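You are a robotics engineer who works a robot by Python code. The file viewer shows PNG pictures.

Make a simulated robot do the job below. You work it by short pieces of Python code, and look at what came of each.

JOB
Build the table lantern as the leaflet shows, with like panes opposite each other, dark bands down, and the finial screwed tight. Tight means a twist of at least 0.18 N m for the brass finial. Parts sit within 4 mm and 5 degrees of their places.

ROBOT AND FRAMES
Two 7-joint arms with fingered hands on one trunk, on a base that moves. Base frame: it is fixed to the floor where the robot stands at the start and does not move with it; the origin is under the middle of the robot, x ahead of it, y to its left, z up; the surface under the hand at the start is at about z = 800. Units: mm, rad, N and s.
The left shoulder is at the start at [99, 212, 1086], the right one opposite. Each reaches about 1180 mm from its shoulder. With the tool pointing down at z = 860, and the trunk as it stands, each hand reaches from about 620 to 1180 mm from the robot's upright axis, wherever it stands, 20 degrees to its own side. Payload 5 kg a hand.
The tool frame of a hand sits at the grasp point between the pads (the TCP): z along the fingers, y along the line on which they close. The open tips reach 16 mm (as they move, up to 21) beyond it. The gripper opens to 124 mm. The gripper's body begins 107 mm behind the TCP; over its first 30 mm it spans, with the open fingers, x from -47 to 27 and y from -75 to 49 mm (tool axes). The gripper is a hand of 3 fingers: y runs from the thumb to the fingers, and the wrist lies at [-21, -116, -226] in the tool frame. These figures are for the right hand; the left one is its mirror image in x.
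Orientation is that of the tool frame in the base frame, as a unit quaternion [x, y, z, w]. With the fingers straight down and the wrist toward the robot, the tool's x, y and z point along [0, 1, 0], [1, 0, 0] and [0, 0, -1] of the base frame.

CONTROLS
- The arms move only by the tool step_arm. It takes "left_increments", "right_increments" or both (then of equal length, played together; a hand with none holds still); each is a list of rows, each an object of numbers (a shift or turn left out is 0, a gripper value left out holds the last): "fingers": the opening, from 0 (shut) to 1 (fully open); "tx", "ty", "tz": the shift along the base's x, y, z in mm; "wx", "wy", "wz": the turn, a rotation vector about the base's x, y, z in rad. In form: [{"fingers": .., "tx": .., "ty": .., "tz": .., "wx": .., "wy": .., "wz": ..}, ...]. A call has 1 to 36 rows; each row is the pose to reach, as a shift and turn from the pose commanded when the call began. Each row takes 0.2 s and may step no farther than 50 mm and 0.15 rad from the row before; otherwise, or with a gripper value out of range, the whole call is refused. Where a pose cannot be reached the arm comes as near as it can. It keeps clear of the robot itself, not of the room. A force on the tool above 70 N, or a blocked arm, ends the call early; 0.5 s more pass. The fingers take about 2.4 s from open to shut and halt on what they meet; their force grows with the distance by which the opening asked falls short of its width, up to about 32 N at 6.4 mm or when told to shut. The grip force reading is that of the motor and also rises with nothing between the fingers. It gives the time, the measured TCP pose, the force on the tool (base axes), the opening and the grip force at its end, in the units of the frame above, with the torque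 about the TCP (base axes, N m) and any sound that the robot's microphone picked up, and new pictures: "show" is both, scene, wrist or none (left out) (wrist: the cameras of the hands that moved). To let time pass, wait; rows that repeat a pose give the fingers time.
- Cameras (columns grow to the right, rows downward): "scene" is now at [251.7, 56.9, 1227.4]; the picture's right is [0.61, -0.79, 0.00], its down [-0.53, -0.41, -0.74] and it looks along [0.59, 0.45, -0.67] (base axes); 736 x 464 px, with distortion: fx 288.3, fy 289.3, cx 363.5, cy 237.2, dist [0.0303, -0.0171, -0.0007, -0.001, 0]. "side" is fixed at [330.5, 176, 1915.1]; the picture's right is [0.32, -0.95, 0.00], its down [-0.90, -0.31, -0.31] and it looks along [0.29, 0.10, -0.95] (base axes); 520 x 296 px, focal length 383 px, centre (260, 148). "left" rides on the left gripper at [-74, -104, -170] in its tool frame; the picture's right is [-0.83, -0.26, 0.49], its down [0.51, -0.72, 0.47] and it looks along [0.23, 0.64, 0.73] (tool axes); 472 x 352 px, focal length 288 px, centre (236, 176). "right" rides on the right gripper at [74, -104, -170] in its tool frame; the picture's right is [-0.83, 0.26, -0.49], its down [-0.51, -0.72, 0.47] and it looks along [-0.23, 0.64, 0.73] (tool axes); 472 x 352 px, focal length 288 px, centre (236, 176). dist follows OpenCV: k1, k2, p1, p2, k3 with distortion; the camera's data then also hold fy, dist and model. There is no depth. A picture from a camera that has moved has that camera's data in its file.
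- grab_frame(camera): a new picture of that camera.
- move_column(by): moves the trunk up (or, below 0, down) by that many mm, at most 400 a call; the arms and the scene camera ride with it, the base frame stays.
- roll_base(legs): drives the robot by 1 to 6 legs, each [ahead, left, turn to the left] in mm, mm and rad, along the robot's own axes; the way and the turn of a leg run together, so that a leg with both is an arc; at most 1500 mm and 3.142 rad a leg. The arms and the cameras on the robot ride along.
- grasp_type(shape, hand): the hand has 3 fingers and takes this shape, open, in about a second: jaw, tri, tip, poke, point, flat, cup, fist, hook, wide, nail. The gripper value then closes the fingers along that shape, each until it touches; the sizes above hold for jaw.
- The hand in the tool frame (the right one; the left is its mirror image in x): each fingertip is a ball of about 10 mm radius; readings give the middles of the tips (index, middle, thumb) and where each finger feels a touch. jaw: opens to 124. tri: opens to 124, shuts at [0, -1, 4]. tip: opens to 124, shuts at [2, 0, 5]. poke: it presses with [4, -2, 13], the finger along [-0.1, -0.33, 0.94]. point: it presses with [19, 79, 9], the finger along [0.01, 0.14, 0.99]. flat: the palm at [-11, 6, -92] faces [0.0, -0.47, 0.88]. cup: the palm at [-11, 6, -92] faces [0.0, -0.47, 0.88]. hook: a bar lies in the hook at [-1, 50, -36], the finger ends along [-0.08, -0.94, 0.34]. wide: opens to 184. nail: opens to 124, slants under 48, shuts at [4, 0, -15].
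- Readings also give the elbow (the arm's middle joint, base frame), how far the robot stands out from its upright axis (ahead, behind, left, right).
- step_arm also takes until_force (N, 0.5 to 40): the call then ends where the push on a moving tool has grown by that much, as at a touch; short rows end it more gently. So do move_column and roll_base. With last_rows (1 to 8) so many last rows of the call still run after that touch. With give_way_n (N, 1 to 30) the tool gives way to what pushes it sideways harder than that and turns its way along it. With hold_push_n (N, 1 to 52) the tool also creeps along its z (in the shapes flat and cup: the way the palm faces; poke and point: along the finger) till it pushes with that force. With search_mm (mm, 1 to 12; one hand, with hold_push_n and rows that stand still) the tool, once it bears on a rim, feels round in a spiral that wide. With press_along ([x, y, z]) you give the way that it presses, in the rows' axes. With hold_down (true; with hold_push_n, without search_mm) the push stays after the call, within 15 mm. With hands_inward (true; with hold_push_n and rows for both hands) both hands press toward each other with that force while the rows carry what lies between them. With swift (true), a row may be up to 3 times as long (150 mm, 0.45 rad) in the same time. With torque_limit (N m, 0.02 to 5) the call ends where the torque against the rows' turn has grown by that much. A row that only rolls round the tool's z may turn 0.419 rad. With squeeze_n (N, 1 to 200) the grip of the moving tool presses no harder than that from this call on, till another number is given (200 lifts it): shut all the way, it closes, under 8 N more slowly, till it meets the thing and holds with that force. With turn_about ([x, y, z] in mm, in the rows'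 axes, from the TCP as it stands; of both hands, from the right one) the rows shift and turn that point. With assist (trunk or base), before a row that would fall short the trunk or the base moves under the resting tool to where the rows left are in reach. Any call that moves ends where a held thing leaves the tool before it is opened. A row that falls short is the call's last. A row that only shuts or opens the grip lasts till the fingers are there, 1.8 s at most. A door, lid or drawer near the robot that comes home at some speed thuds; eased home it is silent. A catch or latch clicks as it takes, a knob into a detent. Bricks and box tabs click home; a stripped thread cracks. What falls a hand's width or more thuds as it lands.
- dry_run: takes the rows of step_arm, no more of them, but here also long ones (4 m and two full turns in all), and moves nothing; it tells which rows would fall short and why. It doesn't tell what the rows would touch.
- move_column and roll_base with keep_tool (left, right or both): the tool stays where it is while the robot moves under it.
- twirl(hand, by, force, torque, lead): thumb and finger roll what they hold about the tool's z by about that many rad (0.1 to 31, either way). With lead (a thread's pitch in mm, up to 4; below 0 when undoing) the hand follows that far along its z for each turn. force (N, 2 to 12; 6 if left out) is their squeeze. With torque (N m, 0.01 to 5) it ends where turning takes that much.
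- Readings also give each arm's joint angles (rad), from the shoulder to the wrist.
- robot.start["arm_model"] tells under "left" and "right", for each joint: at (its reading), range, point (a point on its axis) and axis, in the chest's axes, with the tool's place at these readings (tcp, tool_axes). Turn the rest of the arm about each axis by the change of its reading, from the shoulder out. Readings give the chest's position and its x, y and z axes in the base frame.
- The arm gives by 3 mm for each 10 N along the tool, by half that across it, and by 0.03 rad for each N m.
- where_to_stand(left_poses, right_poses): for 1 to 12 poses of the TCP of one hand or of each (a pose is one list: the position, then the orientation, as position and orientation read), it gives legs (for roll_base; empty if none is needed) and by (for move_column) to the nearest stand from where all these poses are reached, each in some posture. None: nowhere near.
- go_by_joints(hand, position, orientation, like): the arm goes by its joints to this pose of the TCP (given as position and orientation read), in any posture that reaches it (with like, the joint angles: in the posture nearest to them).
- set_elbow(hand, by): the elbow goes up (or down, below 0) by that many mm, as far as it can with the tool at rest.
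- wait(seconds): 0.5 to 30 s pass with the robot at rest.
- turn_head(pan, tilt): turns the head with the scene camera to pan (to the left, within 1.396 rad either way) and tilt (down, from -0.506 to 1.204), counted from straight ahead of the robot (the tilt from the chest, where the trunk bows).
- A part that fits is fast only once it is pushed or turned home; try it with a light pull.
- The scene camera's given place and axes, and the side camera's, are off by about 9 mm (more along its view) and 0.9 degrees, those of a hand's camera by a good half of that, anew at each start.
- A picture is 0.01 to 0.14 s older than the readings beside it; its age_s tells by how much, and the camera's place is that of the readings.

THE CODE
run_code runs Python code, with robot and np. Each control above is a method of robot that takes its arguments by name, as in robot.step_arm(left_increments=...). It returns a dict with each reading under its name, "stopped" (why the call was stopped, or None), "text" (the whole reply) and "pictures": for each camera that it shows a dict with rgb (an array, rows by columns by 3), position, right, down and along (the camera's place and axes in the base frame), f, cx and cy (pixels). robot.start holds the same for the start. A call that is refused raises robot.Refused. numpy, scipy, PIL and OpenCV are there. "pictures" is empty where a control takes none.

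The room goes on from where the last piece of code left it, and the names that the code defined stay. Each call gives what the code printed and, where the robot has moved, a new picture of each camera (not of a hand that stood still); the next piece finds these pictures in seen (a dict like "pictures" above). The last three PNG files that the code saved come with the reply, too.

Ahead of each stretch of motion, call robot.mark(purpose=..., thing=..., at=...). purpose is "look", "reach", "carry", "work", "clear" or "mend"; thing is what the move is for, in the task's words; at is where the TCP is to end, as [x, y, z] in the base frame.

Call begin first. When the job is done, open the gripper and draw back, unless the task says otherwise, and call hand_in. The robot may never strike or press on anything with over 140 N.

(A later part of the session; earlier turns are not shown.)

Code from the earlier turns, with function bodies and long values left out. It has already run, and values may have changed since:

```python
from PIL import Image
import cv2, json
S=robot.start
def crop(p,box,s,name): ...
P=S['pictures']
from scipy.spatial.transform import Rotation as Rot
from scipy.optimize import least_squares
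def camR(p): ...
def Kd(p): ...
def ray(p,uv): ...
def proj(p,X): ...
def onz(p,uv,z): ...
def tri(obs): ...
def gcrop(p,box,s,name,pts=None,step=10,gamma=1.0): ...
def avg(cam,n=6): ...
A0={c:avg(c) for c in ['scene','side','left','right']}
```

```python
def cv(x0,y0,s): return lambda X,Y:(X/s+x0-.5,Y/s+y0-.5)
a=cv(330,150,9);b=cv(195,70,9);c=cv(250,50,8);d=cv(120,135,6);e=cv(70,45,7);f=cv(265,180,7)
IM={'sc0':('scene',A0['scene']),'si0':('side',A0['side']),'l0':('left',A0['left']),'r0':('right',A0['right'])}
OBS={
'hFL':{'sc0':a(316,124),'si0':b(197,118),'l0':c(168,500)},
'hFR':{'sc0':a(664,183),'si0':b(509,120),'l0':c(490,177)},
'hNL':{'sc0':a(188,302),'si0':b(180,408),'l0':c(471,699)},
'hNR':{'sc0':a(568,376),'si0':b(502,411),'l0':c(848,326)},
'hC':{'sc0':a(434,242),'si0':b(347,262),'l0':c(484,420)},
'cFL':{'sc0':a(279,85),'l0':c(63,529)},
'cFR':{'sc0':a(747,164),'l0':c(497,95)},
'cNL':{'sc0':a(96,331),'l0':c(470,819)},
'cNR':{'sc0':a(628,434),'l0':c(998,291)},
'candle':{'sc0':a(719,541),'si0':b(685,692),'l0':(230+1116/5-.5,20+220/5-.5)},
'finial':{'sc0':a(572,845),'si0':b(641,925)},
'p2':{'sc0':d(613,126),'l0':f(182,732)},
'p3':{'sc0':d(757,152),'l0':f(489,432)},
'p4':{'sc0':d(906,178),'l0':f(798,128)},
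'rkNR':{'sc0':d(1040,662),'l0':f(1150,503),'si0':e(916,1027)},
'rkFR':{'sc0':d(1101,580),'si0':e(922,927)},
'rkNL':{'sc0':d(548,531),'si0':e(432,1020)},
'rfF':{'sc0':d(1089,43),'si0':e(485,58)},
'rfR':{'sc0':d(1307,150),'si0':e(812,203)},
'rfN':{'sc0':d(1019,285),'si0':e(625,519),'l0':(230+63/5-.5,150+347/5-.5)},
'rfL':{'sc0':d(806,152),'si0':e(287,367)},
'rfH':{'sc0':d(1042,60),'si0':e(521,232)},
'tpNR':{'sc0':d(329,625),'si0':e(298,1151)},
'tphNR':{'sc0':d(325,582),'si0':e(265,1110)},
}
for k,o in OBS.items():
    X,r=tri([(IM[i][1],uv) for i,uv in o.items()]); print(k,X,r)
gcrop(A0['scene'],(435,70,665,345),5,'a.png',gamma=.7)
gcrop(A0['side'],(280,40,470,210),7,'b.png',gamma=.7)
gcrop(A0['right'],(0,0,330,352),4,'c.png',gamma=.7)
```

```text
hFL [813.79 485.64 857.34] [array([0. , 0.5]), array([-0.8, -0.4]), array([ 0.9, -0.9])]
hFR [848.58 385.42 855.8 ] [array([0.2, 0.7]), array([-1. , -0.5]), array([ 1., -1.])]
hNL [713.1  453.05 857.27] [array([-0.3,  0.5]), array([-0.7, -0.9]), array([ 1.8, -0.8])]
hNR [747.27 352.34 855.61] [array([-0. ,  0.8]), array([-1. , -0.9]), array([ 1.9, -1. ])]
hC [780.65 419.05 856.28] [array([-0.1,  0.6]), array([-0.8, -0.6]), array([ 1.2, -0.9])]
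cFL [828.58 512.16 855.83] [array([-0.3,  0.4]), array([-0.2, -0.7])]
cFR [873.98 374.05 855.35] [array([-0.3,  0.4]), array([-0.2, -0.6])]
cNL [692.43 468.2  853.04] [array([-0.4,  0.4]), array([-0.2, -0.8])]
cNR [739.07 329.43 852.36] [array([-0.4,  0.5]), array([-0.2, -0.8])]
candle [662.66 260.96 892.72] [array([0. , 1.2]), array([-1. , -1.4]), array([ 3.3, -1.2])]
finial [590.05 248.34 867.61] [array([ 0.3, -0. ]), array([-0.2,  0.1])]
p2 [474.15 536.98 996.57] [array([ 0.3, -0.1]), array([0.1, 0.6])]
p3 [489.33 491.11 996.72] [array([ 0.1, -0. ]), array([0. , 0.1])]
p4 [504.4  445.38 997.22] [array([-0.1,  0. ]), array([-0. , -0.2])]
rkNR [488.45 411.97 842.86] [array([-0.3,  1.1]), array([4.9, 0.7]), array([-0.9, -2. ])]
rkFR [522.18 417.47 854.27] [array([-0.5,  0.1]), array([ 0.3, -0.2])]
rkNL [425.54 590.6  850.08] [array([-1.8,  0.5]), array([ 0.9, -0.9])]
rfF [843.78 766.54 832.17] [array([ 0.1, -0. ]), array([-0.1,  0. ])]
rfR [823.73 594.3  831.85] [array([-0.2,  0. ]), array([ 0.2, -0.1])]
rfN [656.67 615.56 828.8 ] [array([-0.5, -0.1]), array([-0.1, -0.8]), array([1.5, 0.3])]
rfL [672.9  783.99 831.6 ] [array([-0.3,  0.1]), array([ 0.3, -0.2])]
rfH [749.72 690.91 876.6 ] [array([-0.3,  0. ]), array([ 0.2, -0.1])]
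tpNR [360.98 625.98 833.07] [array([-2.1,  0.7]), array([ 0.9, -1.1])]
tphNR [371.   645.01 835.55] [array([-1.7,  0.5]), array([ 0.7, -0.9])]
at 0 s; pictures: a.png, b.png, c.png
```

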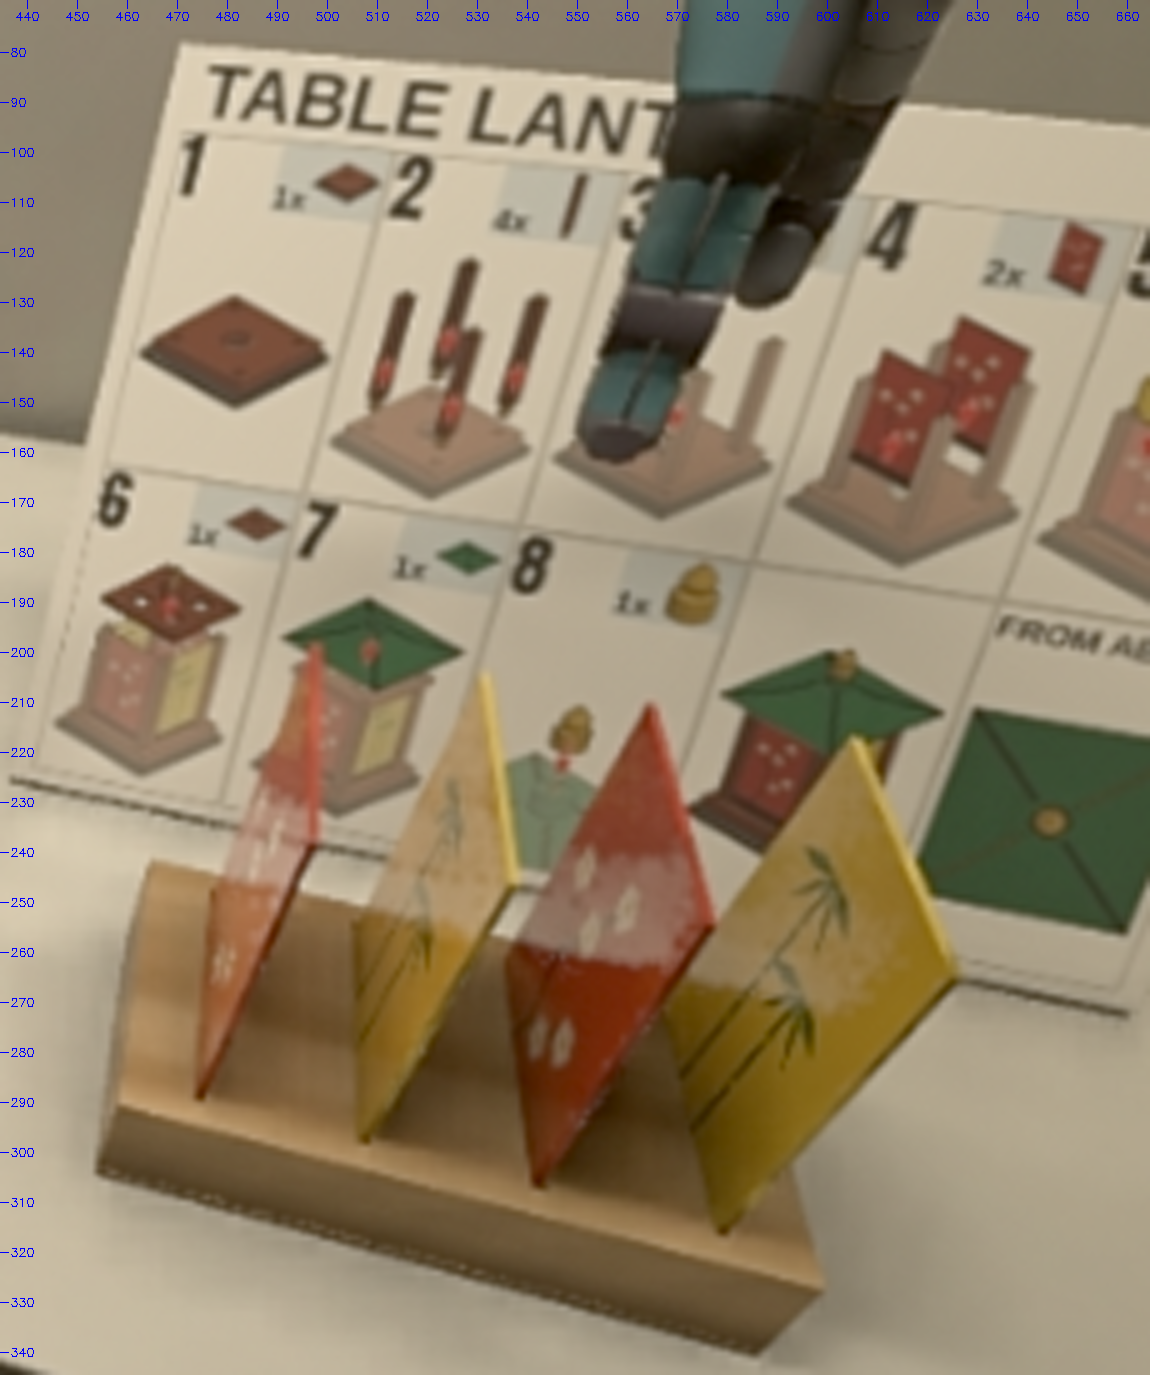

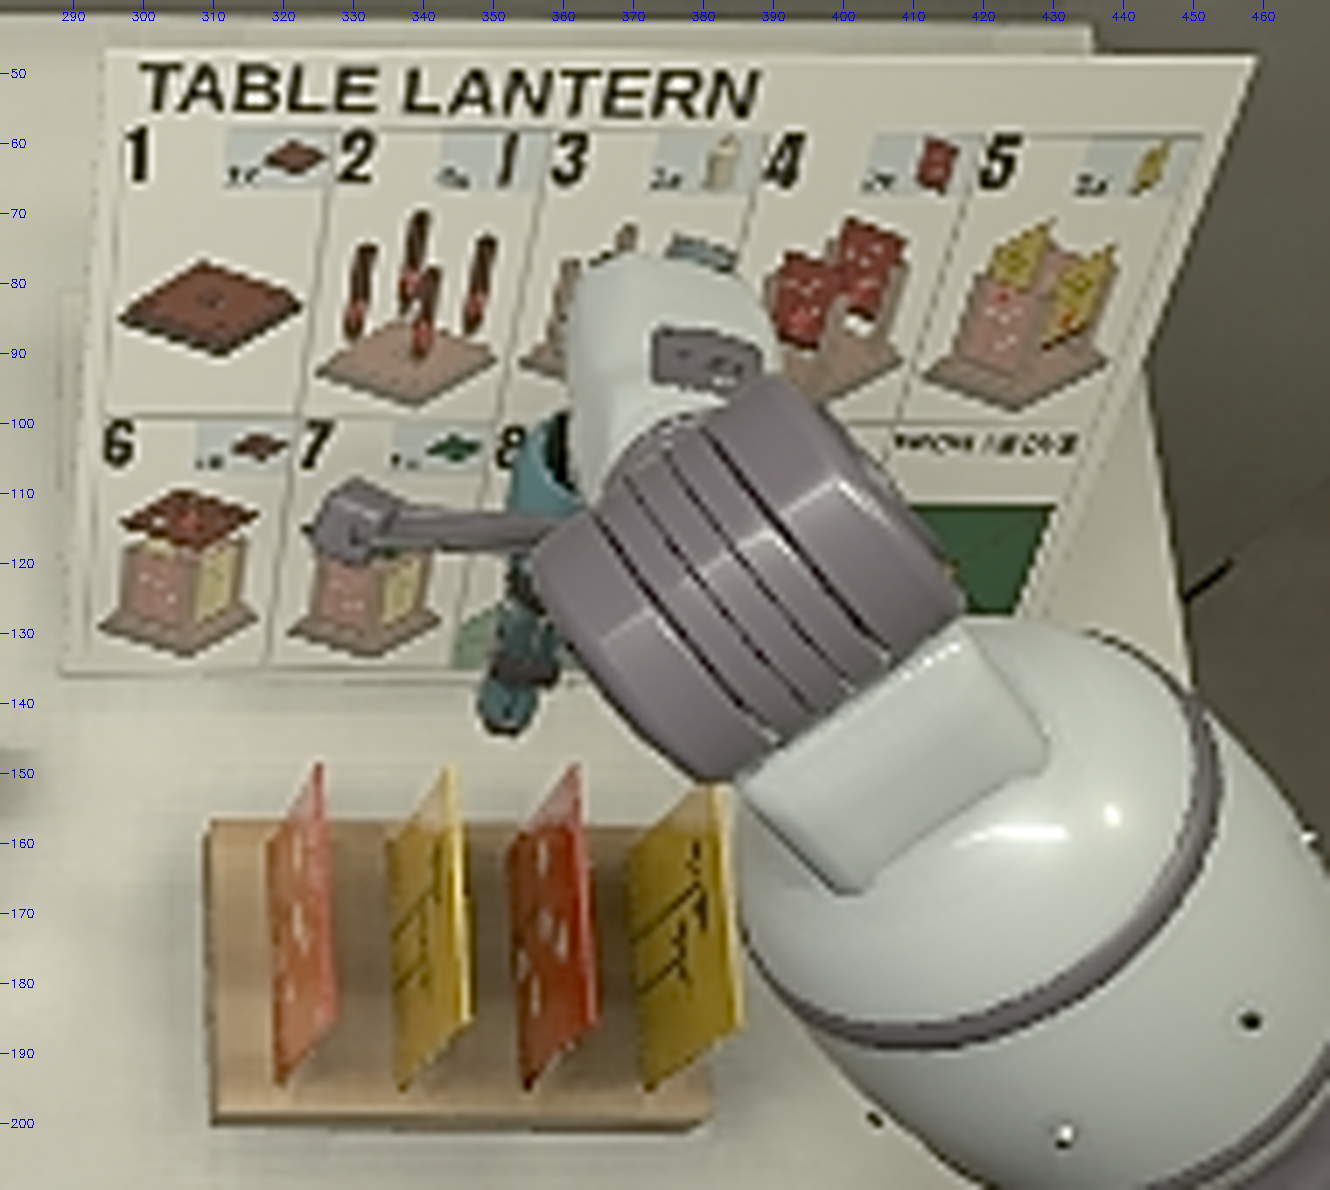

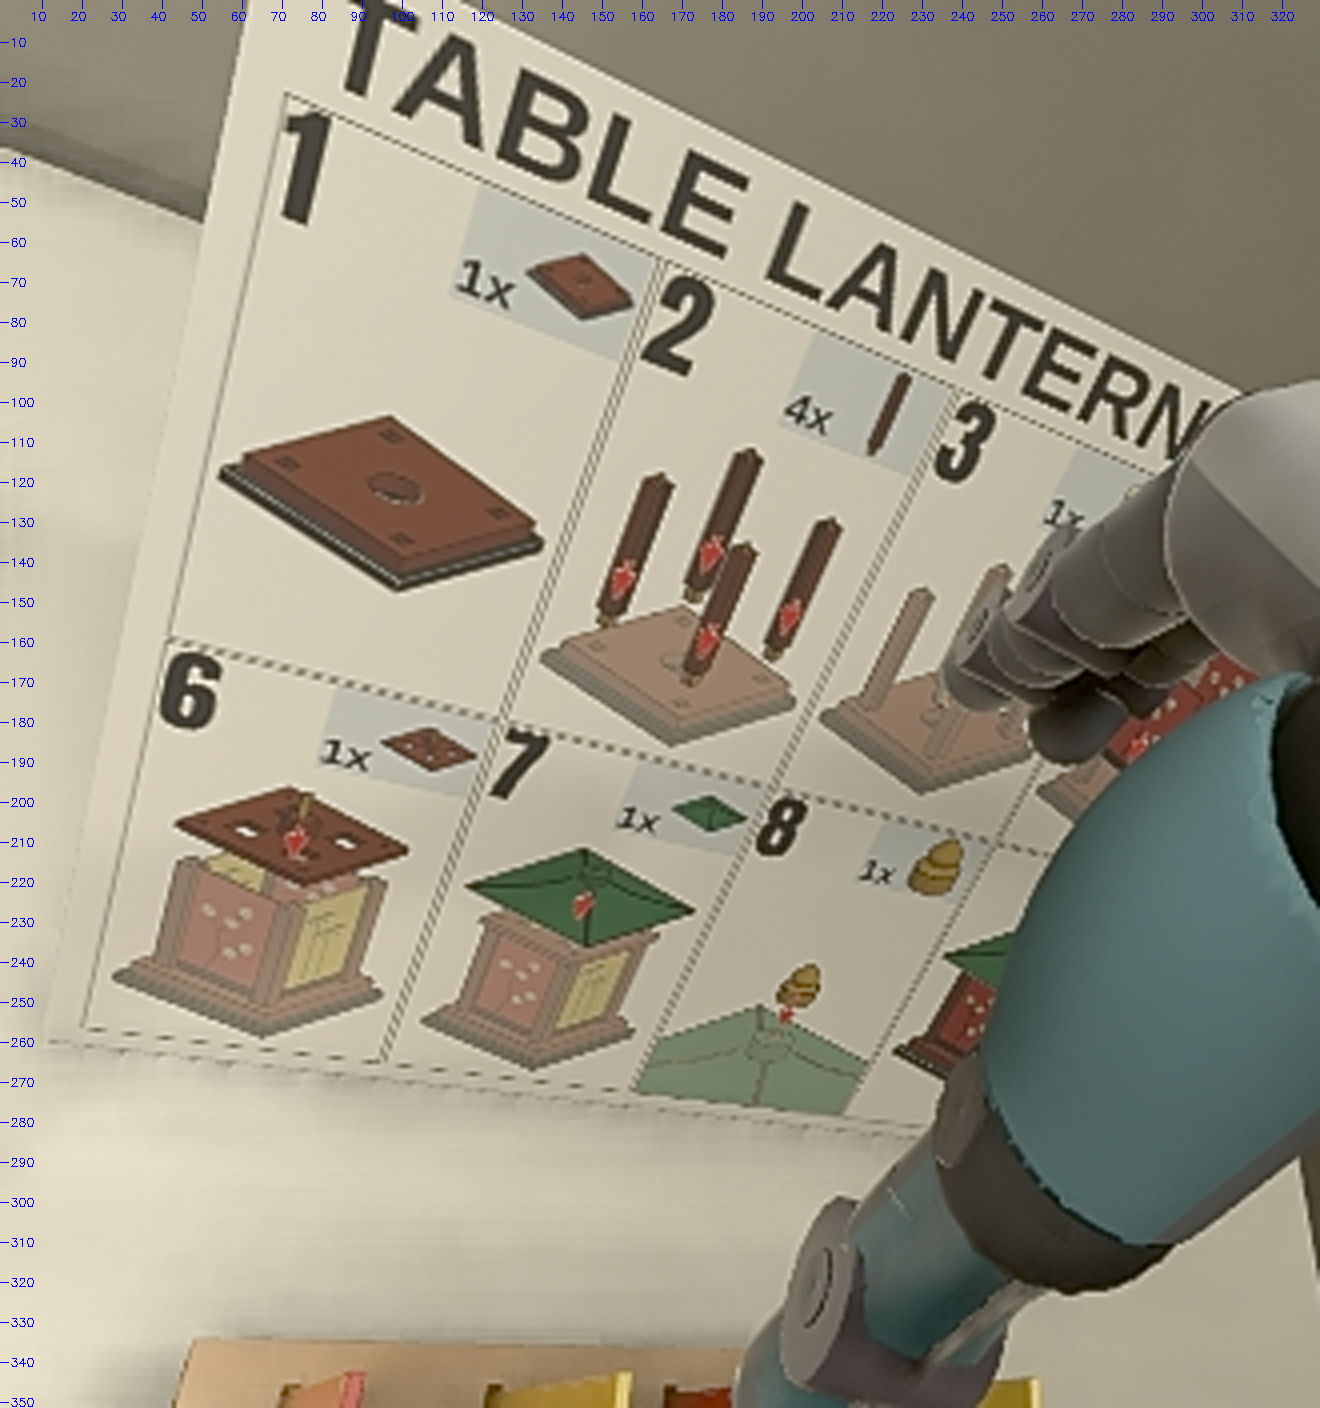

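```python
g=cv(435,70,5);h=cv(280,40,7);k=cv(0,0,4)
OBS.update({
'L1':{'sc0':g(183,131),'si0':h(124,127),'r0':k(286,93)},
'L2':{'sc0':g(305,496),'si0':h(299,416),'r0':k(503,720)},
'L3':{'sc0':g(519,526),'si0':h(497,417),'r0':k(773,789)},
'L4':{'sc0':g(752,562),'r0':k(1000,838)},
'L5':{'sc0':g(104,463),'si0':h(104,414),'r0':k(168,638)},
'L6':{'sc0':g(179,42),'si0':h(108,52)},
'L7':{'sc0':g(235,339),'si0':h(211,299),'r0':k(395,487)},
'L8':{'sc0':g(574,730),'r0':k(799,985)},
'r1F':{'sc0':g(316,645),'si0':h(319,763),'r0':k(354,1373)},
'r1N':{'sc0':g(316,843),'si0':h(335,1020)},
'y1F':{'sc0':g(486,675),'si0':h(449,765),'r0':k(624,1374)},
'y1N':{'sc0':g(514,885),'si0':h(470,1022)},
'r2F':{'sc0':g(651,704),'si0':h(576,764)},
'r2N':{'sc0':g(712,927),'si0':h(597,1022)},
'y2F':{'sc0':g(857,737),'r0':k(1035,1381)},
'y2N':{'sc0':g(956,975),'si0':h(738,1026)},
'r1B':{'sc0':g(200,1099),'si0':h(281,1087)},
'y1B':{'sc0':g(364,1142),'si0':h(402,1090)},
'r2B':{'sc0':g(539,1187),'si0':h(527,1090)},
'y2B':{'sc0':g(724,1232),'si0':h(650,1090)},
'pkFL':{'sc0':g(150,861),'si0':h(208,820),'r0':k(194,1339)},
'pkNL':{'sc0':g(117,1102),'si0':h(212,1115)},
})
CAMS=['scene','side','left','right']
CAL={c:np.zeros(6) for c in CAMS}
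def corr(cam,p,x=None):
    x=CAL[cam] if x is None else x
    R=camR(p); q=dict(p); q['position']=np.array(p['position'])+R.T@x[:3]
    R2=Rot.from_rotvec(x[3:]).as_matrix()@R
    q['right'],q['down'],q['along']=R2; return q
def fproj(p,X):
    c=camR(p)@(X-p['position']); x,y=c[0]/c[2],c[1]/c[2]
    if 'dist' in p:
        k1,k2,p1,p2,k3=p['dist']; r=x*x+y*y; s=1+k1*r+k2*r*r
        x,y=x*s+2*p1*x*y+p2*(r+2*x*x),y*s+p1*(r+2*y*y)+2*p2*x*y
    return np.array([p['f']*x+p['cx'],p.get('fy',p['f'])*y+p['cy']])
LEVEL=[['hFL','hFR','hNL','hNR','hC','cFL','cFR','cNL','cNR'],['p2','p3','p4'],['rfF','rfR','rfN','rfL'],['r1F','r1N','y1F','y1N','r2F','r2N','y2F','y2N'],['r1B','y1B','r2B','y2B','pkFL','pkNL'],['rkNR','rkFR','rkNL']]
KNOWN={}
SIG={'scene':([4,4,7],.009),'side':([4,4,7],.009),'left':([2.5,2.5,4],.005),'right':([2.5,2.5,4],.005)}
def BA(verbose=True):
    names=list(OBS); X0=np.array([tri([(corr(*IM[i]),uv) for i,uv in OBS[n].items()])[0] if len(OBS[n])>1 else KNOWN[n][0] for n in names])
    def res(x,det=False):
        cal={c:x[6*i:6*i+6]*[1,1,1,.001,.001,.001] for i,c in enumerate(CAMS)}; X=dict(zip(names,x[24:].reshape(-1,3)))
        ims={i:corr(c,p,cal[c]) for i,(c,p) in IM.items()}; r=[];D={}
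        for n in names:
            for i,uv in OBS[n].items():
                e=fproj(ims[i],X[n])-uv; r+=list(e/.4); D[n,i]=e
        for c in CAMS: r+=list(cal[c][:3]/SIG[c][0])+list(cal[c][3:]/SIG[c][1])
        for L in LEVEL:
            z=np.array([X[n][2] for n in L if n in X]); r+=list((z-z.mean())/.5)
        for n,(v,s) in KNOWN.items(): r+=list((X[n]-v)/s)
        return (cal,X,D) if det else np.array(r)
    x0=np.r_[np.concatenate([CAL[c]*[1,1,1,1000,1000,1000] for c in CAMS]),X0.ravel()]
    s=least_squares(res,x0,loss='soft_l1',f_scale=1.5,max_nfev=40); cal,X,D=res(s.x,True); CAL.update(cal)
    if verbose:
        for c in CAMS: print(c,cal[c][:3],np.degrees(cal[c][3:]))
        print('rms',np.sqrt(np.mean([e@e for e in D.values()])),{k:v for k,v in D.items() if v@v>1})
    return X
X=BA()
for n,v in X.items(): print(n,v)
```

```text
scene [-0.89  3.32  3.09] [ 0.26 -0.06 -0.39]
side [-0.27 -3.24  6.65] [-0.25  0.19 -0.21]
left [0.45 1.59 2.45] [ 0.24  0.31 -0.  ]
right [ 3.05 -0.9  -8.72] [ 0.05 -0.35  0.16]
rms 0.2497276425166606 {}
hFL [827.11 493.26 841.96]
hFR [860.73 390.59 841.89]
hNL [724.09 459.96 842.06]
hNR [757.34 356.88 842.01]
hC [792.04 424.88 841.96]
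cFL [839.48 518.3  841.9 ]
cFR [884.74 377.01 841.9 ]
cNL [697.78 472.41 841.83]
cNR [744.48 331.55 841.7 ]
candle [669.7  264.14 882.07]
finial [602.66 256.28 845.36]
p2 [476.   540.58 989.34]
p3 [491.3  493.92 989.4 ]
p4 [506.6  447.48 989.63]
rkNR [493.01 417.69 832.96]
rkFR [532.78 430.26 833.21]
rkNL [433.44 605.11 833.19]
rfF [861.58 783.84 812.95]
rfR [840.27 607.64 812.88]
rfN [667.06 626.97 812.8 ]
rfL [686.71 802.19 813.  ]
rfH [764.23 705.55 860.04]
tpNR [367.27 639.89 817.94]
tphNR [377.25 658.97 820.81]
L1 [ 870.28  261.27 1042.68]
L2 [833.85 166.54 929.85]
L3 [857.23  91.35 930.79]
L4 [885.98  14.81 928.44]
L5 [808.15 241.12 931.84]
L6 [ 879.96  273.67 1070.24]
L7 [846.82 213.48 978.56]
L8 [836.3   42.93 866.26]
r1F [685.28 120.85 957.64]
r1N [592.41  89.61 957.5 ]
y1F [701.05  73.8  957.44]
y1N [607.15  43.18 957.44]
r2F [715.11  30.48 957.39]
r2N [621.32  -0.31 957.29]
y2F [731.46 -20.02 957.65]
y2N [637.35 -50.06 957.58]
r1B [589.2   92.08 847.23]
y1B [603.79  45.34 847.25]
r2B [619.29  -1.79 847.18]
y2B [635.23 -48.57 847.21]
pkFL [687.95 149.9  846.93]
pkNL [571.21 113.1  847.32]
at 0 s; pictures: none, as the robot has not moved
```

```python
R0=np.array([[0,1,0],[1,0,0],[0,0,-1.]]).T
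def Ry(deg): return Rot.from_euler('z',deg,degrees=True)*Rot.from_matrix(R0)
ST={'r':S}
CMD={h:[np.array(S[h+'_position'],float),Rot.from_quat(S[h+'_orientation']),1.0] for h in ['left','right']}
def meas(h='left',r=None):
    r=r or ST['r']; return np.array(r[h+'_position'],float),Rot.from_quat(r[h+'_orientation'])
def mkrow(h,p,R,f=None):
    p0,Rc,_=CMD[h]; d=np.array(p,float)-p0; w=(R*Rc.inv()).as_rotvec()
    row=dict(tx=d[0],ty=d[1],tz=d[2],wx=w[0],wy=w[1],wz=w[2]); row={k:float(v) for k,v in row.items()}
    if f is not None: row['fingers']=float(np.clip(f,0,1))
    return row
def dry(h,poses):
    r=robot.dry_run(**{h+'_increments':[mkrow(h,p,R) for p,R in poses]}); print(r['text'])
TH=18.0
dry('left',[([507,447,1020],Ry(18)),([507,447,940],Ry(18)),([507,447,980],Ry(18)),([827,493,990],Ry(18)),([827,493,945],Ry(18)),([827,493,1030],Ry(18)),([461,587,1020],Ry(18)),([461,587,940],Ry(18)),([860,390,990],Ry(18)),([860,390,945],Ry(18)),([860,390,1030],Ry(18)),([476,541,1020],Ry(-72)),([476,541,940],Ry(-72)),([724,460,950],Ry(18))])
dry('left',[([670,264,960],Ry(0)),([670,264,870],Ry(0)),([792,425,1050],Ry(0)),([792,425,880],Ry(18)),([792,425,1050],Ry(18)),([640,105,1020],Ry(-72)),([640,105,940],Ry(-72)),([685,-35,940],Ry(-72)),([685,-35,1100],Ry(-72)),([844,442,1130],Ry(18)),([844,442,960],Ry(18)),([775,476,1130],Ry(-72)),([775,476,960],Ry(-72))])
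dry('left',[([410,715,900],Ry(12)),([410,715,830],Ry(12)),([792,425,1020],Ry(18)),([764,705,950],Ry(-7)),([764,705,850],Ry(-7)),([792,425,1080],Ry(18)),([602,256,825],Ry(0))])
dry('right',[([640,105,1020],Ry(108)),([640,105,940],Ry(108)),([640,105,1100],Ry(108)),([809,374,1130],Ry(108)),([775,476,1130],Ry(108)),([775,476,960],Ry(108)),([844,442,1130],Ry(18)),([844,442,960],Ry(18))])
```

```text
every row is in reach
left fingertips at the last pose, as now bent (base frame): [[793.0, 474.0, 946.0], [786.0, 498.0, 945.0], [654.0, 439.0, 948.0]]
left hand would fall short: row 8, 9, 10, 11, 12, 13 (row 8: the arm would meet the other arm; short by 13.0 mm and 0.0 rad; another posture of the arm reaches the last pose; with assist the robot looks for a place from which the rows are in reach)
left fingertips at the last pose, as now bent (base frame): [[787.0, 407.0, 956.0], [811.0, 414.0, 955.0], [752.0, 545.0, 958.0]]
every row is in reach
left fingertips at the last pose, as now bent (base frame): [[672.0, 248.0, 821.0], [672.0, 273.0, 820.0], [529.0, 257.0, 823.0]]
right hand would fall short: row 4, 5, 6, 7, 8 (row 4: joint 2 at its end (1 is at the shoulder); short by 26.0 mm and 0.0 rad; another posture of the arm reaches the last pose; with assist the robot looks for a place from which the rows are in reach)
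right fingertips at the last pose, as now bent (base frame): [[909.0, 474.0, 956.0], [917.0, 450.0, 955.0], [776.0, 421.0, 958.0]]
at 0 s; pictures: scene, side
```

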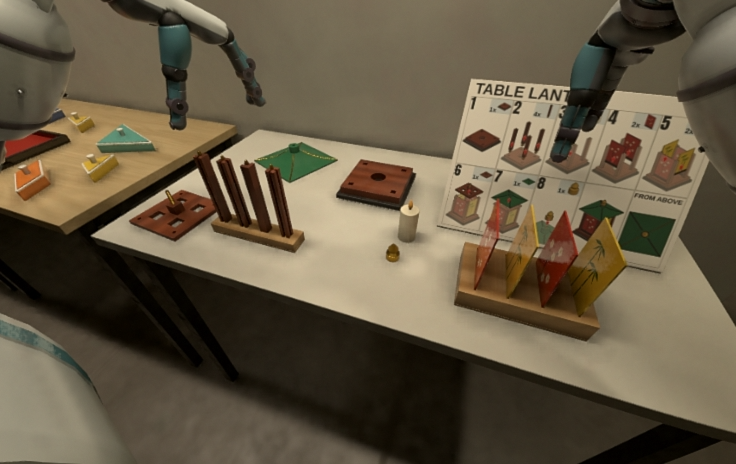

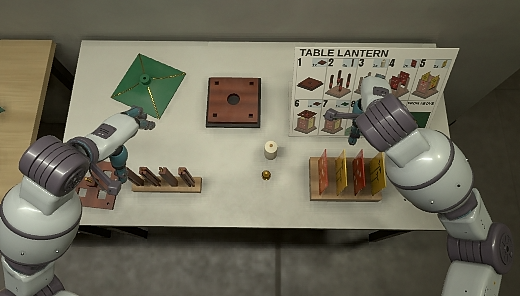

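```python
from scipy.spatial.transform import Slerp
from scipy.ndimage import gaussian_filter1d
LOG=[]
def brief(r,h='left'):
    p,R=meas(h,r); m=R.as_matrix()
    s=f"t={r['t']} stop={r['stopped']} {h} p={p} yaw={np.degrees(np.arctan2(m[1,1],m[0,1])):.1f} z_axis={np.round(m[:,2],3).tolist()} F={r[h+'_ft_force']} T={r[h+'_ft_torque']} open={r[h+'_opening']} grip={r[h+'_grasp_force']}"
    print(s)
    for l in r['text'].split('\n'):
        if not any(l.startswith(k) for k in ['t:','left_position','left_orient','left_ft','left_opening','left_grasp_f','left_shape','left_joint','left_elbow','right_position','right_orient','right_ft','right_opening','right_grasp_f','right_shape','right_joint','right_elbow','trunk travel','robot x','stands out','chest','head pan',('right' if h=='left' else 'left')+'_fingertips']): print('   ',l)
def plan(h,wps,v=38,w=.11,rnd=18,n=None):
    """wps: (pos,R or None,fingers or None); rounded polyline with soft start and end"""
    Ps=[CMD[h][0]];Rs=[CMD[h][1]];Fs=[CMD[h][2]]
    for wp in wps:
        p,R,f=(list(wp)+[None,None])[:3]
        Ps.append(np.array(p,float));Rs.append(Rs[-1] if R is None else R);Fs.append(Fs[-1] if f is None else f)
    L=[max(np.linalg.norm(Ps[i+1]-Ps[i]),(Rs[i+1]*Rs[i].inv()).magnitude()*v/w,abs(Fs[i+1]-Fs[i])*12*v,1e-3) for i in range(len(Ps)-1)]
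    s=np.r_[0,np.cumsum(L)]; N=int(s[-1])+2; ss=np.linspace(0,s[-1],N)
    Pd=np.array([np.interp(ss,s,np.array(Ps)[:,i]) for i in range(3)]).T
    if rnd and len(Ps)>2:
        ext=np.r_[2*Pd[0]-Pd[:0:-1],Pd,2*Pd[-1]-Pd[-2::-1]]; Pd=gaussian_filter1d(ext,rnd,axis=0,mode='nearest')[N-1:2*N-1]; Pd[0]=Ps[0];Pd[-1]=Ps[-1]
    n=n or int(np.ceil(s[-1]/v))+2
    vel=np.minimum(1,np.minimum((np.arange(n)+.7)/2.2,(n-np.arange(n)-.4)/2.6)); t=np.cumsum(vel)/vel.sum()*s[-1]; t=np.minimum(t,s[-1])
    sl=Slerp(s,Rot.concatenate(Rs))
    return [(np.array([np.interp(x,ss,Pd[:,i]) for i in range(3)]),sl(x),float(np.interp(x,s,Fs))) for x in t]
def play(h,poses,quiet=False,fing=True,**kw):
    rows=[mkrow(h,p,R,f if fing else None) for p,R,f in poses]
    r=robot.step_arm(**{h+'_increments':rows},**kw); ST['r']=r; LOG.append(r)
    if r['stopped'] or 'hold_push_n' in kw or 'give_way_n' in kw:
        CMD[h][0],CMD[h][1]=meas(h,r)
    else: CMD[h][0],CMD[h][1]=np.array(poses[-1][0],float),poses[-1][1]
    if fing and poses[-1][2] is not None: CMD[h][2]=poses[-1][2]
    if not quiet: brief(r,h)
    return r
def go(h,wps,v=38,w=.11,rnd=18,n=None,**kw):
    f=any(len(x)>2 and x[2] is not None for x in wps)
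    return play(h,plan(h,wps,v,w,rnd,n),fing=f,**kw)
def U(deg=None):
    a=np.radians(TH if deg is None else deg); return np.array([np.cos(a),np.sin(a),0]),np.array([-np.sin(a),np.cos(a),0])
Z=np.array([0,0,1.])
u,v=U()
tgt=np.array([506.6,447.5,1028])-3.5*v
robot.mark(purpose='reach',thing='first post',at=[float(x) for x in tgt-80*Z])
r=go('left',[(tgt,Ry(18),.42)])
A1={c:avg(c) for c in ['left','scene']}
gcrop(A1['left'],(0,0,472,352),3,'a.png',gamma=.7,step=20,pts=proj(corr('left',A1['left']),[X[n] for n in ['hFL','hFR','hNL','hNR','p2','p3','p4','candle','finial','rkNR','rkFR']]))
```

```text
t=2.3 stop=None left p=[ 506.9  445.2 1027.7] yaw=18.0 z_axis=[-0.0, 0.003, -1.0] F=[0.4, 0.6, 0.4] T=[0.01, 0.01, 0.01] open=50.0 grip=0.0
    left_fingertips: [[-8.4, 32.9, 4.8], [15.0, 35.2, 4.4], [-1.5, -34.0, 3.5]]
    left joints allow a turn about the tool's z of: [3.84, -2.269]
at 2 s; pictures: scene, left, side, a.png
```

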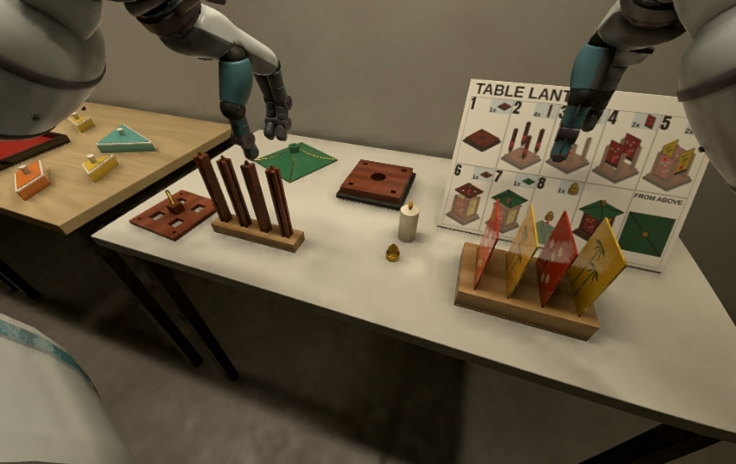

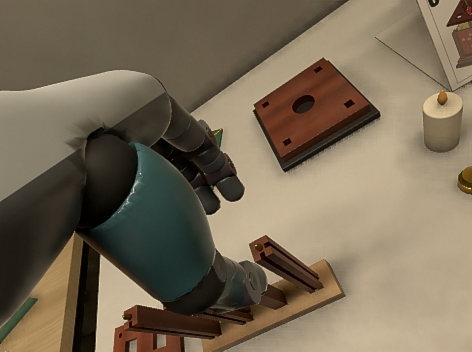

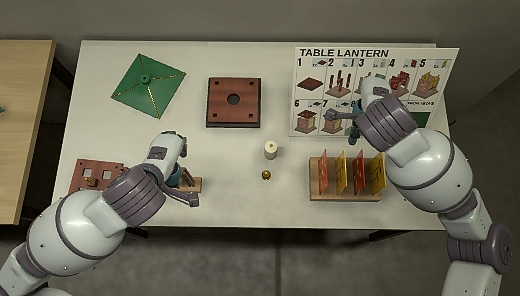

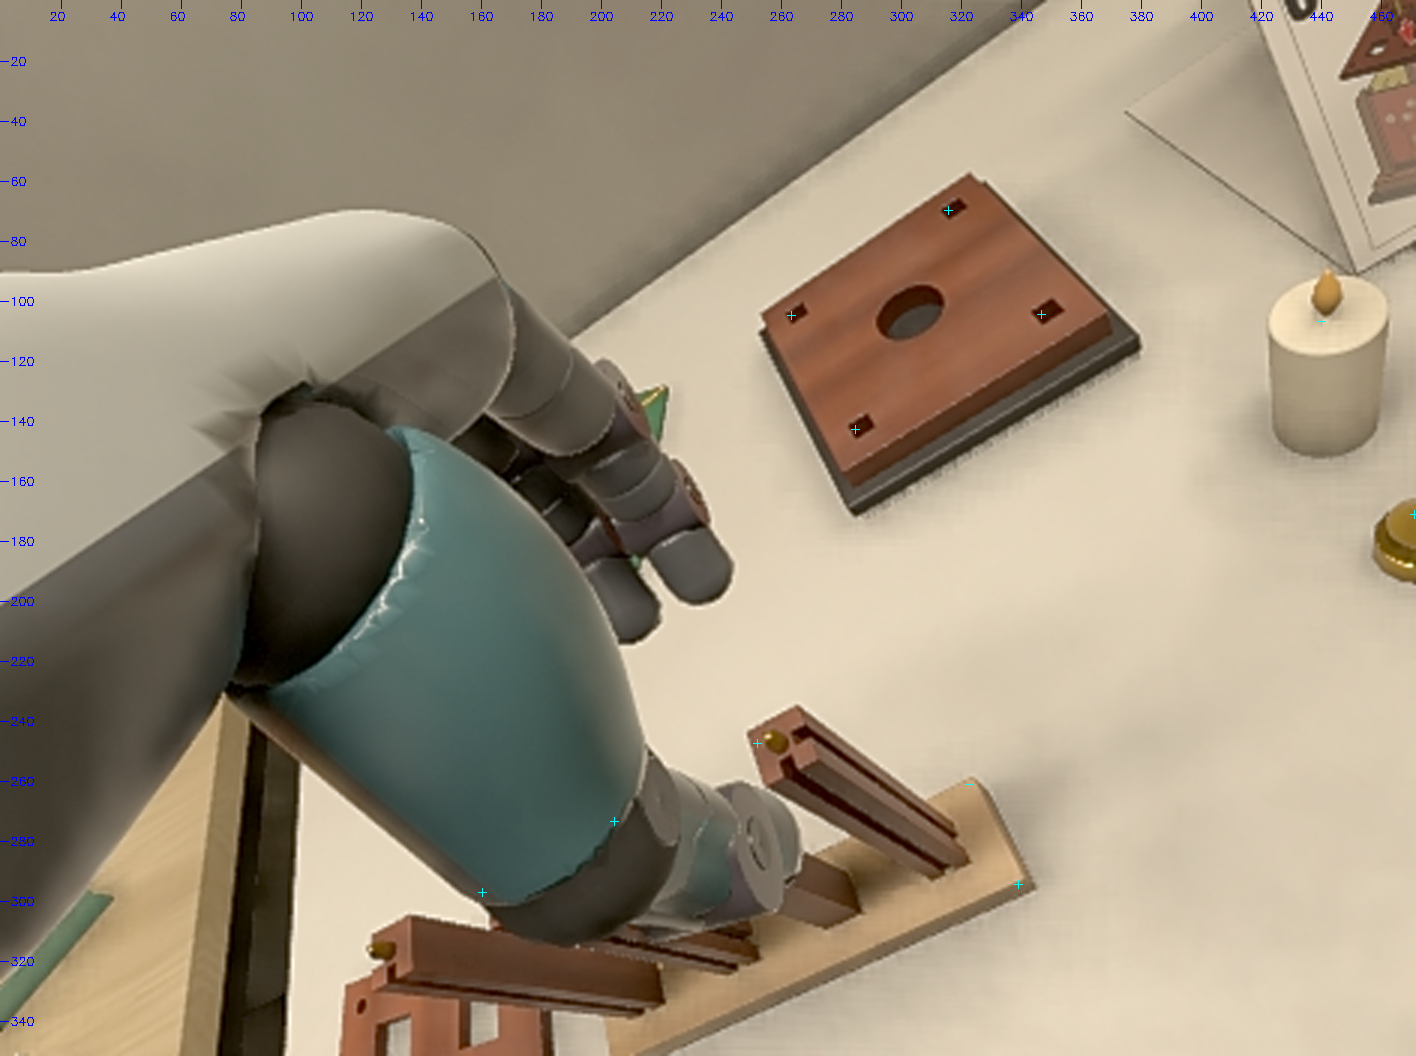

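```python
gcrop(A1['left'],(245,50,390,180),8,'a.png',gamma=.7)
gcrop(A1['left'],(235,220,360,320),10,'b.png',gamma=.7)
gcrop(A1['left'],(105,285,270,352),8,'c.png',gamma=.7)
print(A1['left']['position'],A1['scene']['position'])
```

```text
[ 430.4  342.7 1196.5] [ 251.6   56.8 1227.4]
at 2 s; pictures: a.png, b.png, c.png
```

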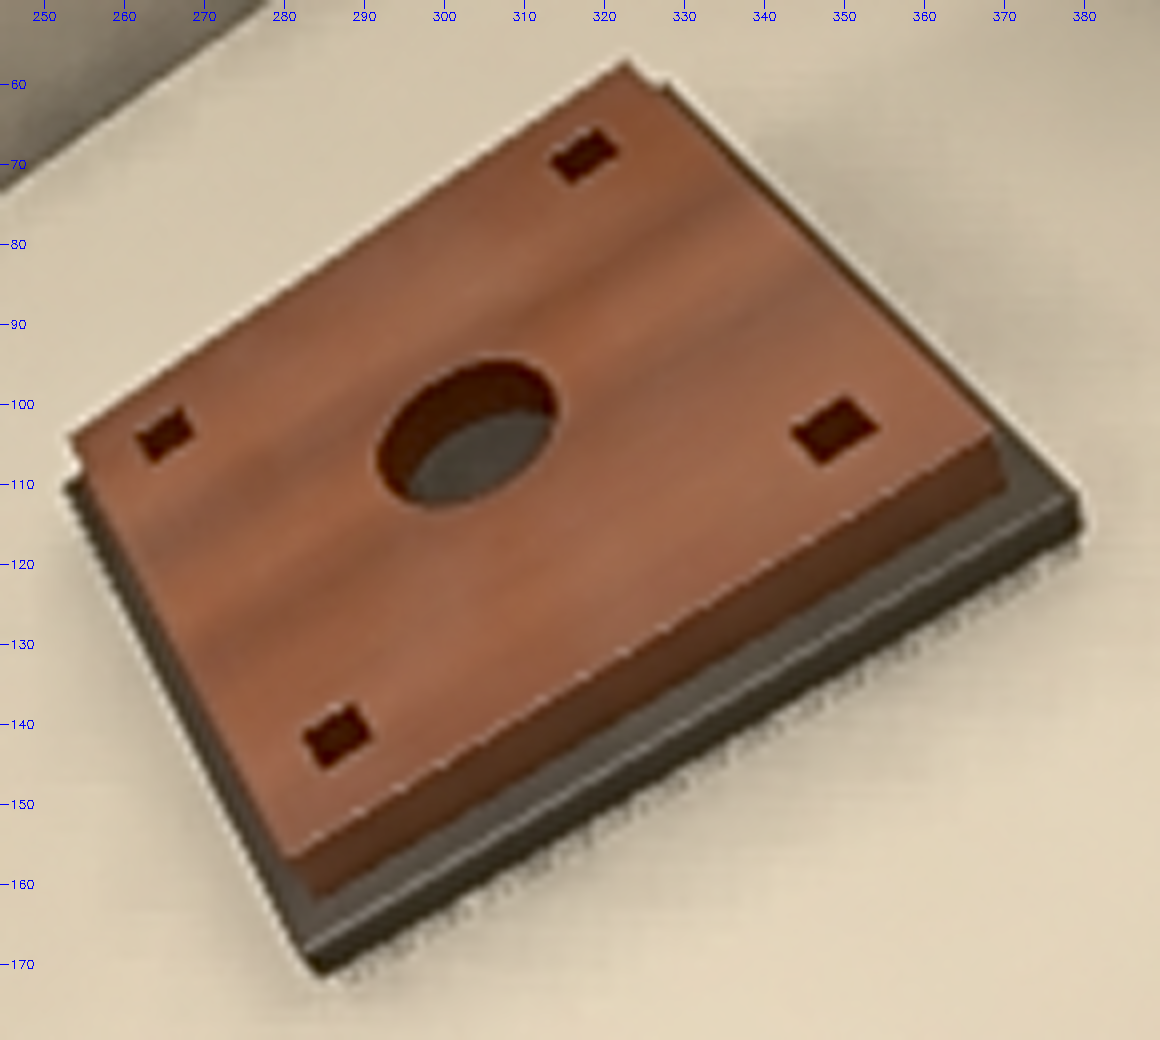

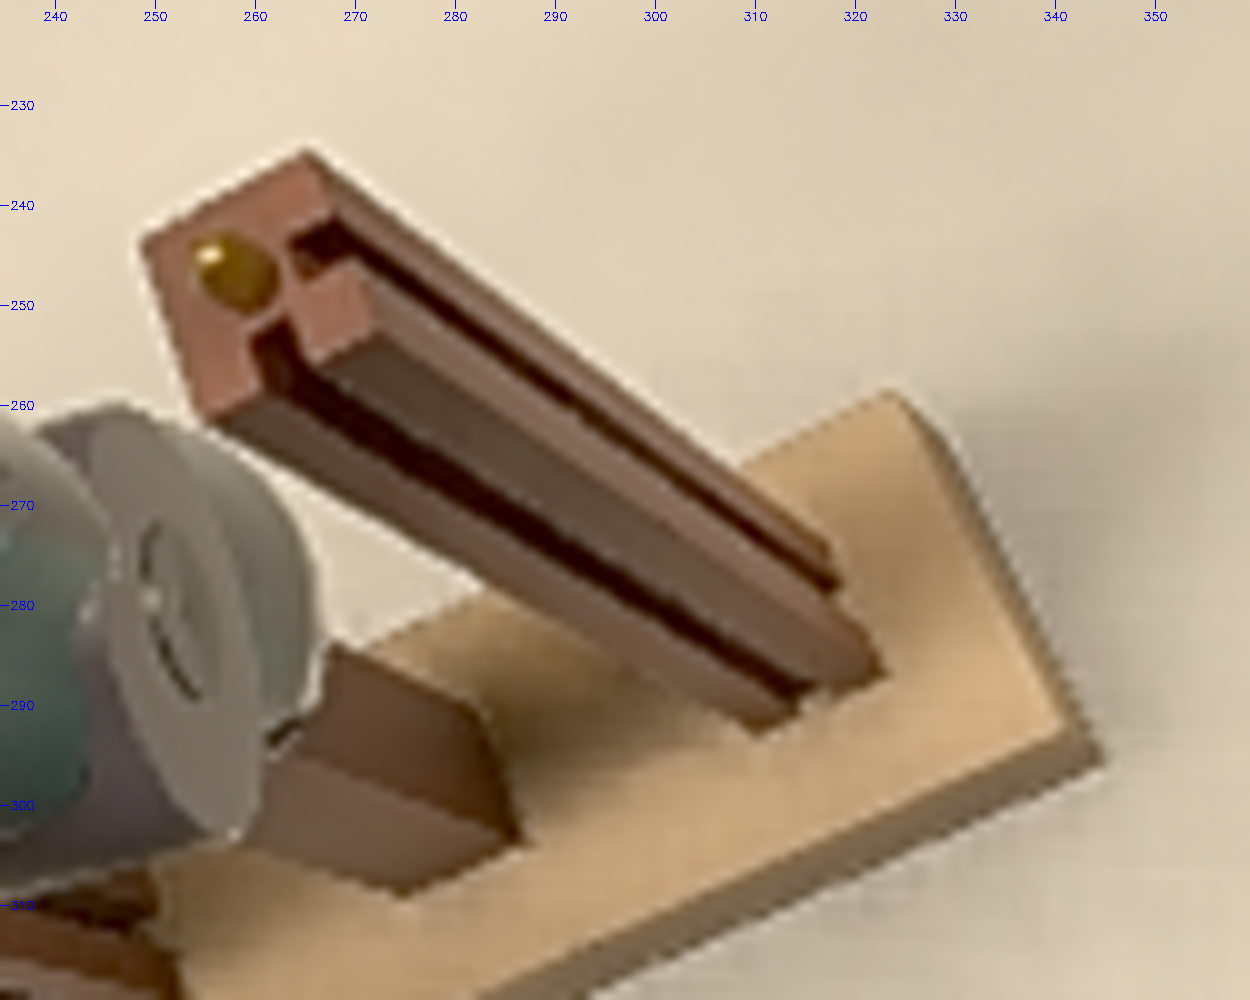

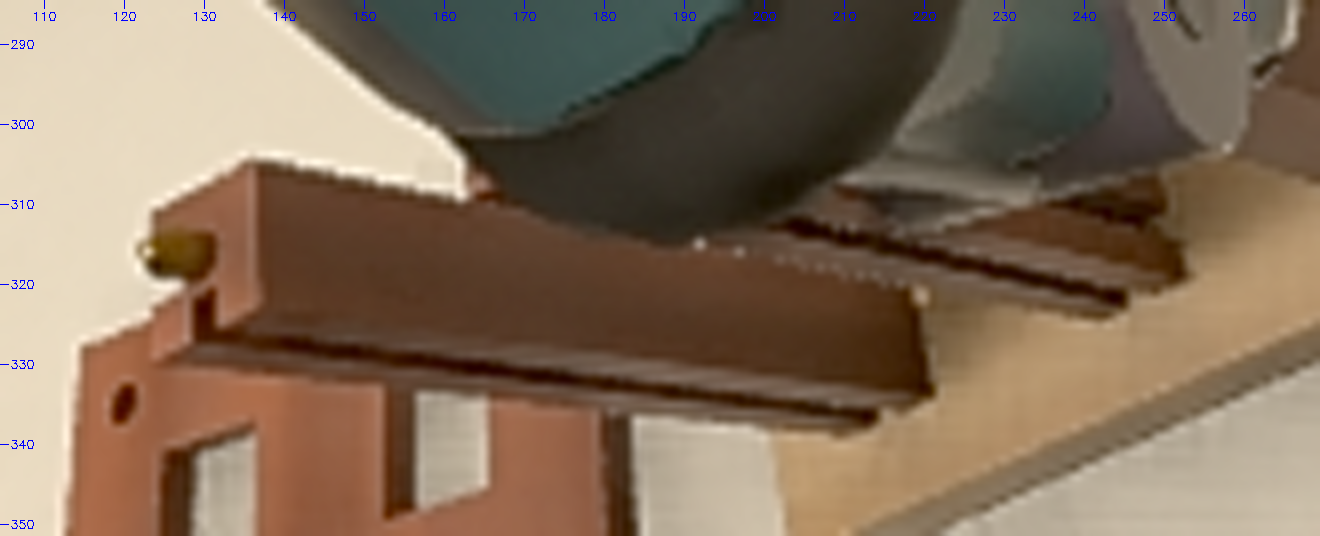

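```python
IM['l1']=('left',A1['left'])
m=cv(245,50,8);n_=cv(235,220,10);o=cv(105,285,8)
def add(n,i,uv): OBS.setdefault(n,{})[i]=np.array(uv,float)
for nm,uv in dict(hFL=m(165,435),hFR=m(584,156),hNL=m(337,736),hNR=m(834,431),hC=m(467,434),cFL=m(68,438),cFR=m(626,59),cNL=m(289,858),cNR=m(993,431),
   p4FL=n_(138,238),p4FR=n_(307,148),p4NR=n_(376,331),p4NL=n_(207,423),b4NL=n_(757,738),b4NR=n_(888,675),rkNR=n_(1067,720),rkFR=n_(893,389),b3NL=n_(402,897),b3NR=n_(526,842),
   b1NR=o(934,391),b2NR=o(1188,272),b2NL=o(1108,317),p1=o(144,251),p4=n_(205,252),candle=(1328/3-.5,315/3-.5)).items(): add(nm,'l1',uv)
for nm,uv in dict(p4FL=f(696,165),p4FR=f(800,63),p4NR=f(930,153),p4NL=f(819,261),b4NL=f(932,583),b4NR=f(1007,514),b3NL=f(717,792),b3NR=f(793,716),b1NR=f(368,1123),b2NR=f(580,920),b2NL=f(507,994)).items(): add(nm,'l0',uv)
add('p1','sc0',d(473,99))
LEVEL+= [['p4FL','p4FR','p4NR','p4NL']]; LEVEL[1].append('p1'); LEVEL[5]+=['b4NL','b4NR','b3NL','b3NR','b1NR','b2NR','b2NL']
PERT={}
def cam(i):
    c,p=IM[i]; return corr(c,p,CAL[c]+PERT.get(i,0))
def BA(verbose=True):
    names=[n for n in OBS if len(OBS[n])>1 or n in KNOWN]; ids=list(IM)
    X0=np.array([tri([(cam(i),uv) for i,uv in OBS[n].items()])[0] if len(OBS[n])>1 else KNOWN[n][0] for n in names]); sc=np.array([1,1,1,.001,.001,.001]); k0=24+6*len(ids)
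    def res(x,det=False):
        cal={c:x[6*i:6*i+6]*sc for i,c in enumerate(CAMS)}; pt={i:x[24+6*j:30+6*j]*sc for j,i in enumerate(ids)}; X=dict(zip(names,x[k0:].reshape(-1,3)))
        r=[];D={}
        for i in ids:
            c,p=IM[i]; q=corr(c,p,cal[c]+pt[i]); ns=[n for n in names if i in OBS[n]]
            if ns:
                e=np.atleast_2d(proj(q,[X[n] for n in ns]))-np.array([OBS[n][i] for n in ns]); r+=list(e.ravel()/.3)
                if det: D.update({(n,i):ee for n,ee in zip(ns,e)})
            r+=list(pt[i]/np.array([.4,.4,.4,.001,.001,.001]))
        for c in CAMS: r+=list(cal[c][:3]/SIG[c][0])+list(cal[c][3:]/SIG[c][1])
        for L in LEVEL:
            z=np.array([X[n][2] for n in L if n in X])
            if len(z)>1: r+=list((z-z.mean())/.4)
        for n,(v,s) in KNOWN.items(): r+=list((X[n]-v)/s)
        return (cal,pt,X,D) if det else np.array(r)
    x0=np.r_[np.concatenate([CAL[c]/sc for c in CAMS]),np.concatenate([PERT.get(i,np.zeros(6))/sc for i in ids]),X0.ravel()]
    s=least_squares(res,x0,loss='soft_l1',f_scale=2,max_nfev=30); cal,pt,X,D=res(s.x,True); CAL.update(cal); PERT.update(pt)
    if verbose:
        for c in CAMS: print(c,cal[c][:3],np.degrees(cal[c][3:]))
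        print({i:np.round(p/sc,1).tolist() for i,p in pt.items()})
        print('rms',np.sqrt(np.mean([e@e for e in D.values()])),{k:v for k,v in D.items() if v@v>.7})
    return X
X=BA()
for n,vv in X.items():
    if n[0] in 'hcpbf' or n[:2]=='rf': print(n,vv)
```

```text
scene [-0.24  6.18  3.75] [ 0.27 -0.08 -0.36]
side [-0.02 -5.81 -0.32] [-0.27  0.2  -0.2 ]
left [-1.32  4.45  6.16] [0.19 0.52 0.01]
right [ 2.99 -3.31 -3.29] [ 0.02 -0.4   0.17]
{'sc0': [-0.0, 0.0, 0.0, 0.1, -0.0, -0.1], 'si0': [-0.0, -0.0, -0.0, -0.1, 0.0, -0.0], 'l0': [0.2, -0.0, 0.4, 0.4, -0.5, -0.3], 'r0': [0.1, -0.1, -0.0, 0.0, -0.2, 0.1], 'l1': [-0.3, 0.1, -0.3, -0.2, 0.9, 0.3]}
rms 0.25602738082264 {('pkNL', 'si0'): array([ 0.85, -0.46])}
hFL [835.38 498.65 833.07]
hFR [869.42 394.26 832.96]
hNL [730.75 464.64 833.19]
hNR [764.48 359.96 833.12]
hC [799.7  429.14 833.07]
cFL [847.83 524.12 833.01]
cFR [894.18 380.71 833.01]
cNL [704.28 477.23 832.94]
cNR [751.38 334.14 832.77]
candle [675.73 265.65 873.84]
finial [607.43 257.8  836.73]
p2 [478.26 545.64 983.24]
p3 [493.78 498.42 983.31]
p4 [509.3  451.45 983.53]
rfF [870.46 793.71 803.53]
rfR [848.84 614.74 803.46]
rfN [672.96 634.36 803.38]
rfL [692.82 812.29 803.59]
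rfH [771.55 714.15 851.37]
pkFL [693.96 149.71 838.44]
pkNL [575.44 112.38 838.87]
p4FL [515.07 462.31 974.6 ]
p4FR [520.43 445.77 974.63]
p4NR [503.49 440.36 974.53]
p4NL [498.25 456.77 973.99]
b4NL [498.21 457.55 824.19]
b4NR [503.63 440.93 824.08]
b3NL [482.67 505.51 824.1 ]
b3NR [488.33 488.35 824.15]
b1NR [457.52 584.09 824.13]
b2NR [473.22 536.17 824.15]
b2NL [467.37 552.3  823.86]
p1 [462.65 594.08 983.34]
at 2 s; pictures: none, as the robot has not moved
```

```python
POST={4:np.array([509.3,451.3,0]),3:np.array([493.8,498.7,0]),2:np.array([478.3,545.9,0]),1:np.array([462.7,593.8,0])}
tgt=POST[4]-3.3*v+945*Z
robot.mark(purpose='reach',thing='first post',at=tgt.tolist())
r=go('left',[(tgt+55*Z,None,.38),(tgt,None,.30)],v=25,rnd=8)
r=play('left',[(tgt,CMD['left'][1],0.0)]*2,squeeze_n=25)
A2={c:avg(c) for c in ['left','scene']}
gcrop(A2['left'],(150,150,380,330),5,'a.png',gamma=.7)
gcrop(A2['scene'],(190,70,330,260),6,'b.png',gamma=.7)
```

```text
t=4.0 stop=None left p=[509.5 448.7 943.1] yaw=18.0 z_axis=[0.001, 0.002, -1.0] F=[0.7, 0.4, 0.1] T=[-0.03, 0.02, -0.04] open=35.3 grip=0.1
    left_fingertips: [[-8.1, 27.3, 5.3], [16.0, 28.0, 4.7], [0.0, -28.3, 3.5]]
    left joints allow a turn about the tool's z of: [4.014, -2.269]
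t=5.7 stop=None left p=[509.9 448.6 943. ] yaw=18.0 z_axis=[0.004, 0.002, -1.0] F=[-0.2, 0.1, 1.2] T=[-0.04, -0.08, 0.04] open=7.4 grip=25.2
    left_mean force: [-0.02, 0.13, 0.14]
    left_fingertips: [[-8.1, 12.7, 5.3], [14.7, 5.8, 2.0], [0.1, -13.0, 1.9]]
    left_touch: [[-7.1, 7.4, 5.1], [7.0, 4.9, 2.1], [-0.8, -7.2, -0.2]]
    right_mean force: [-0.22, -0.03, 0.11]
    left joints allow a turn about the tool's z of: [4.014, -2.269]
at 6 s; pictures: scene, left, side, a.png, b.png
```

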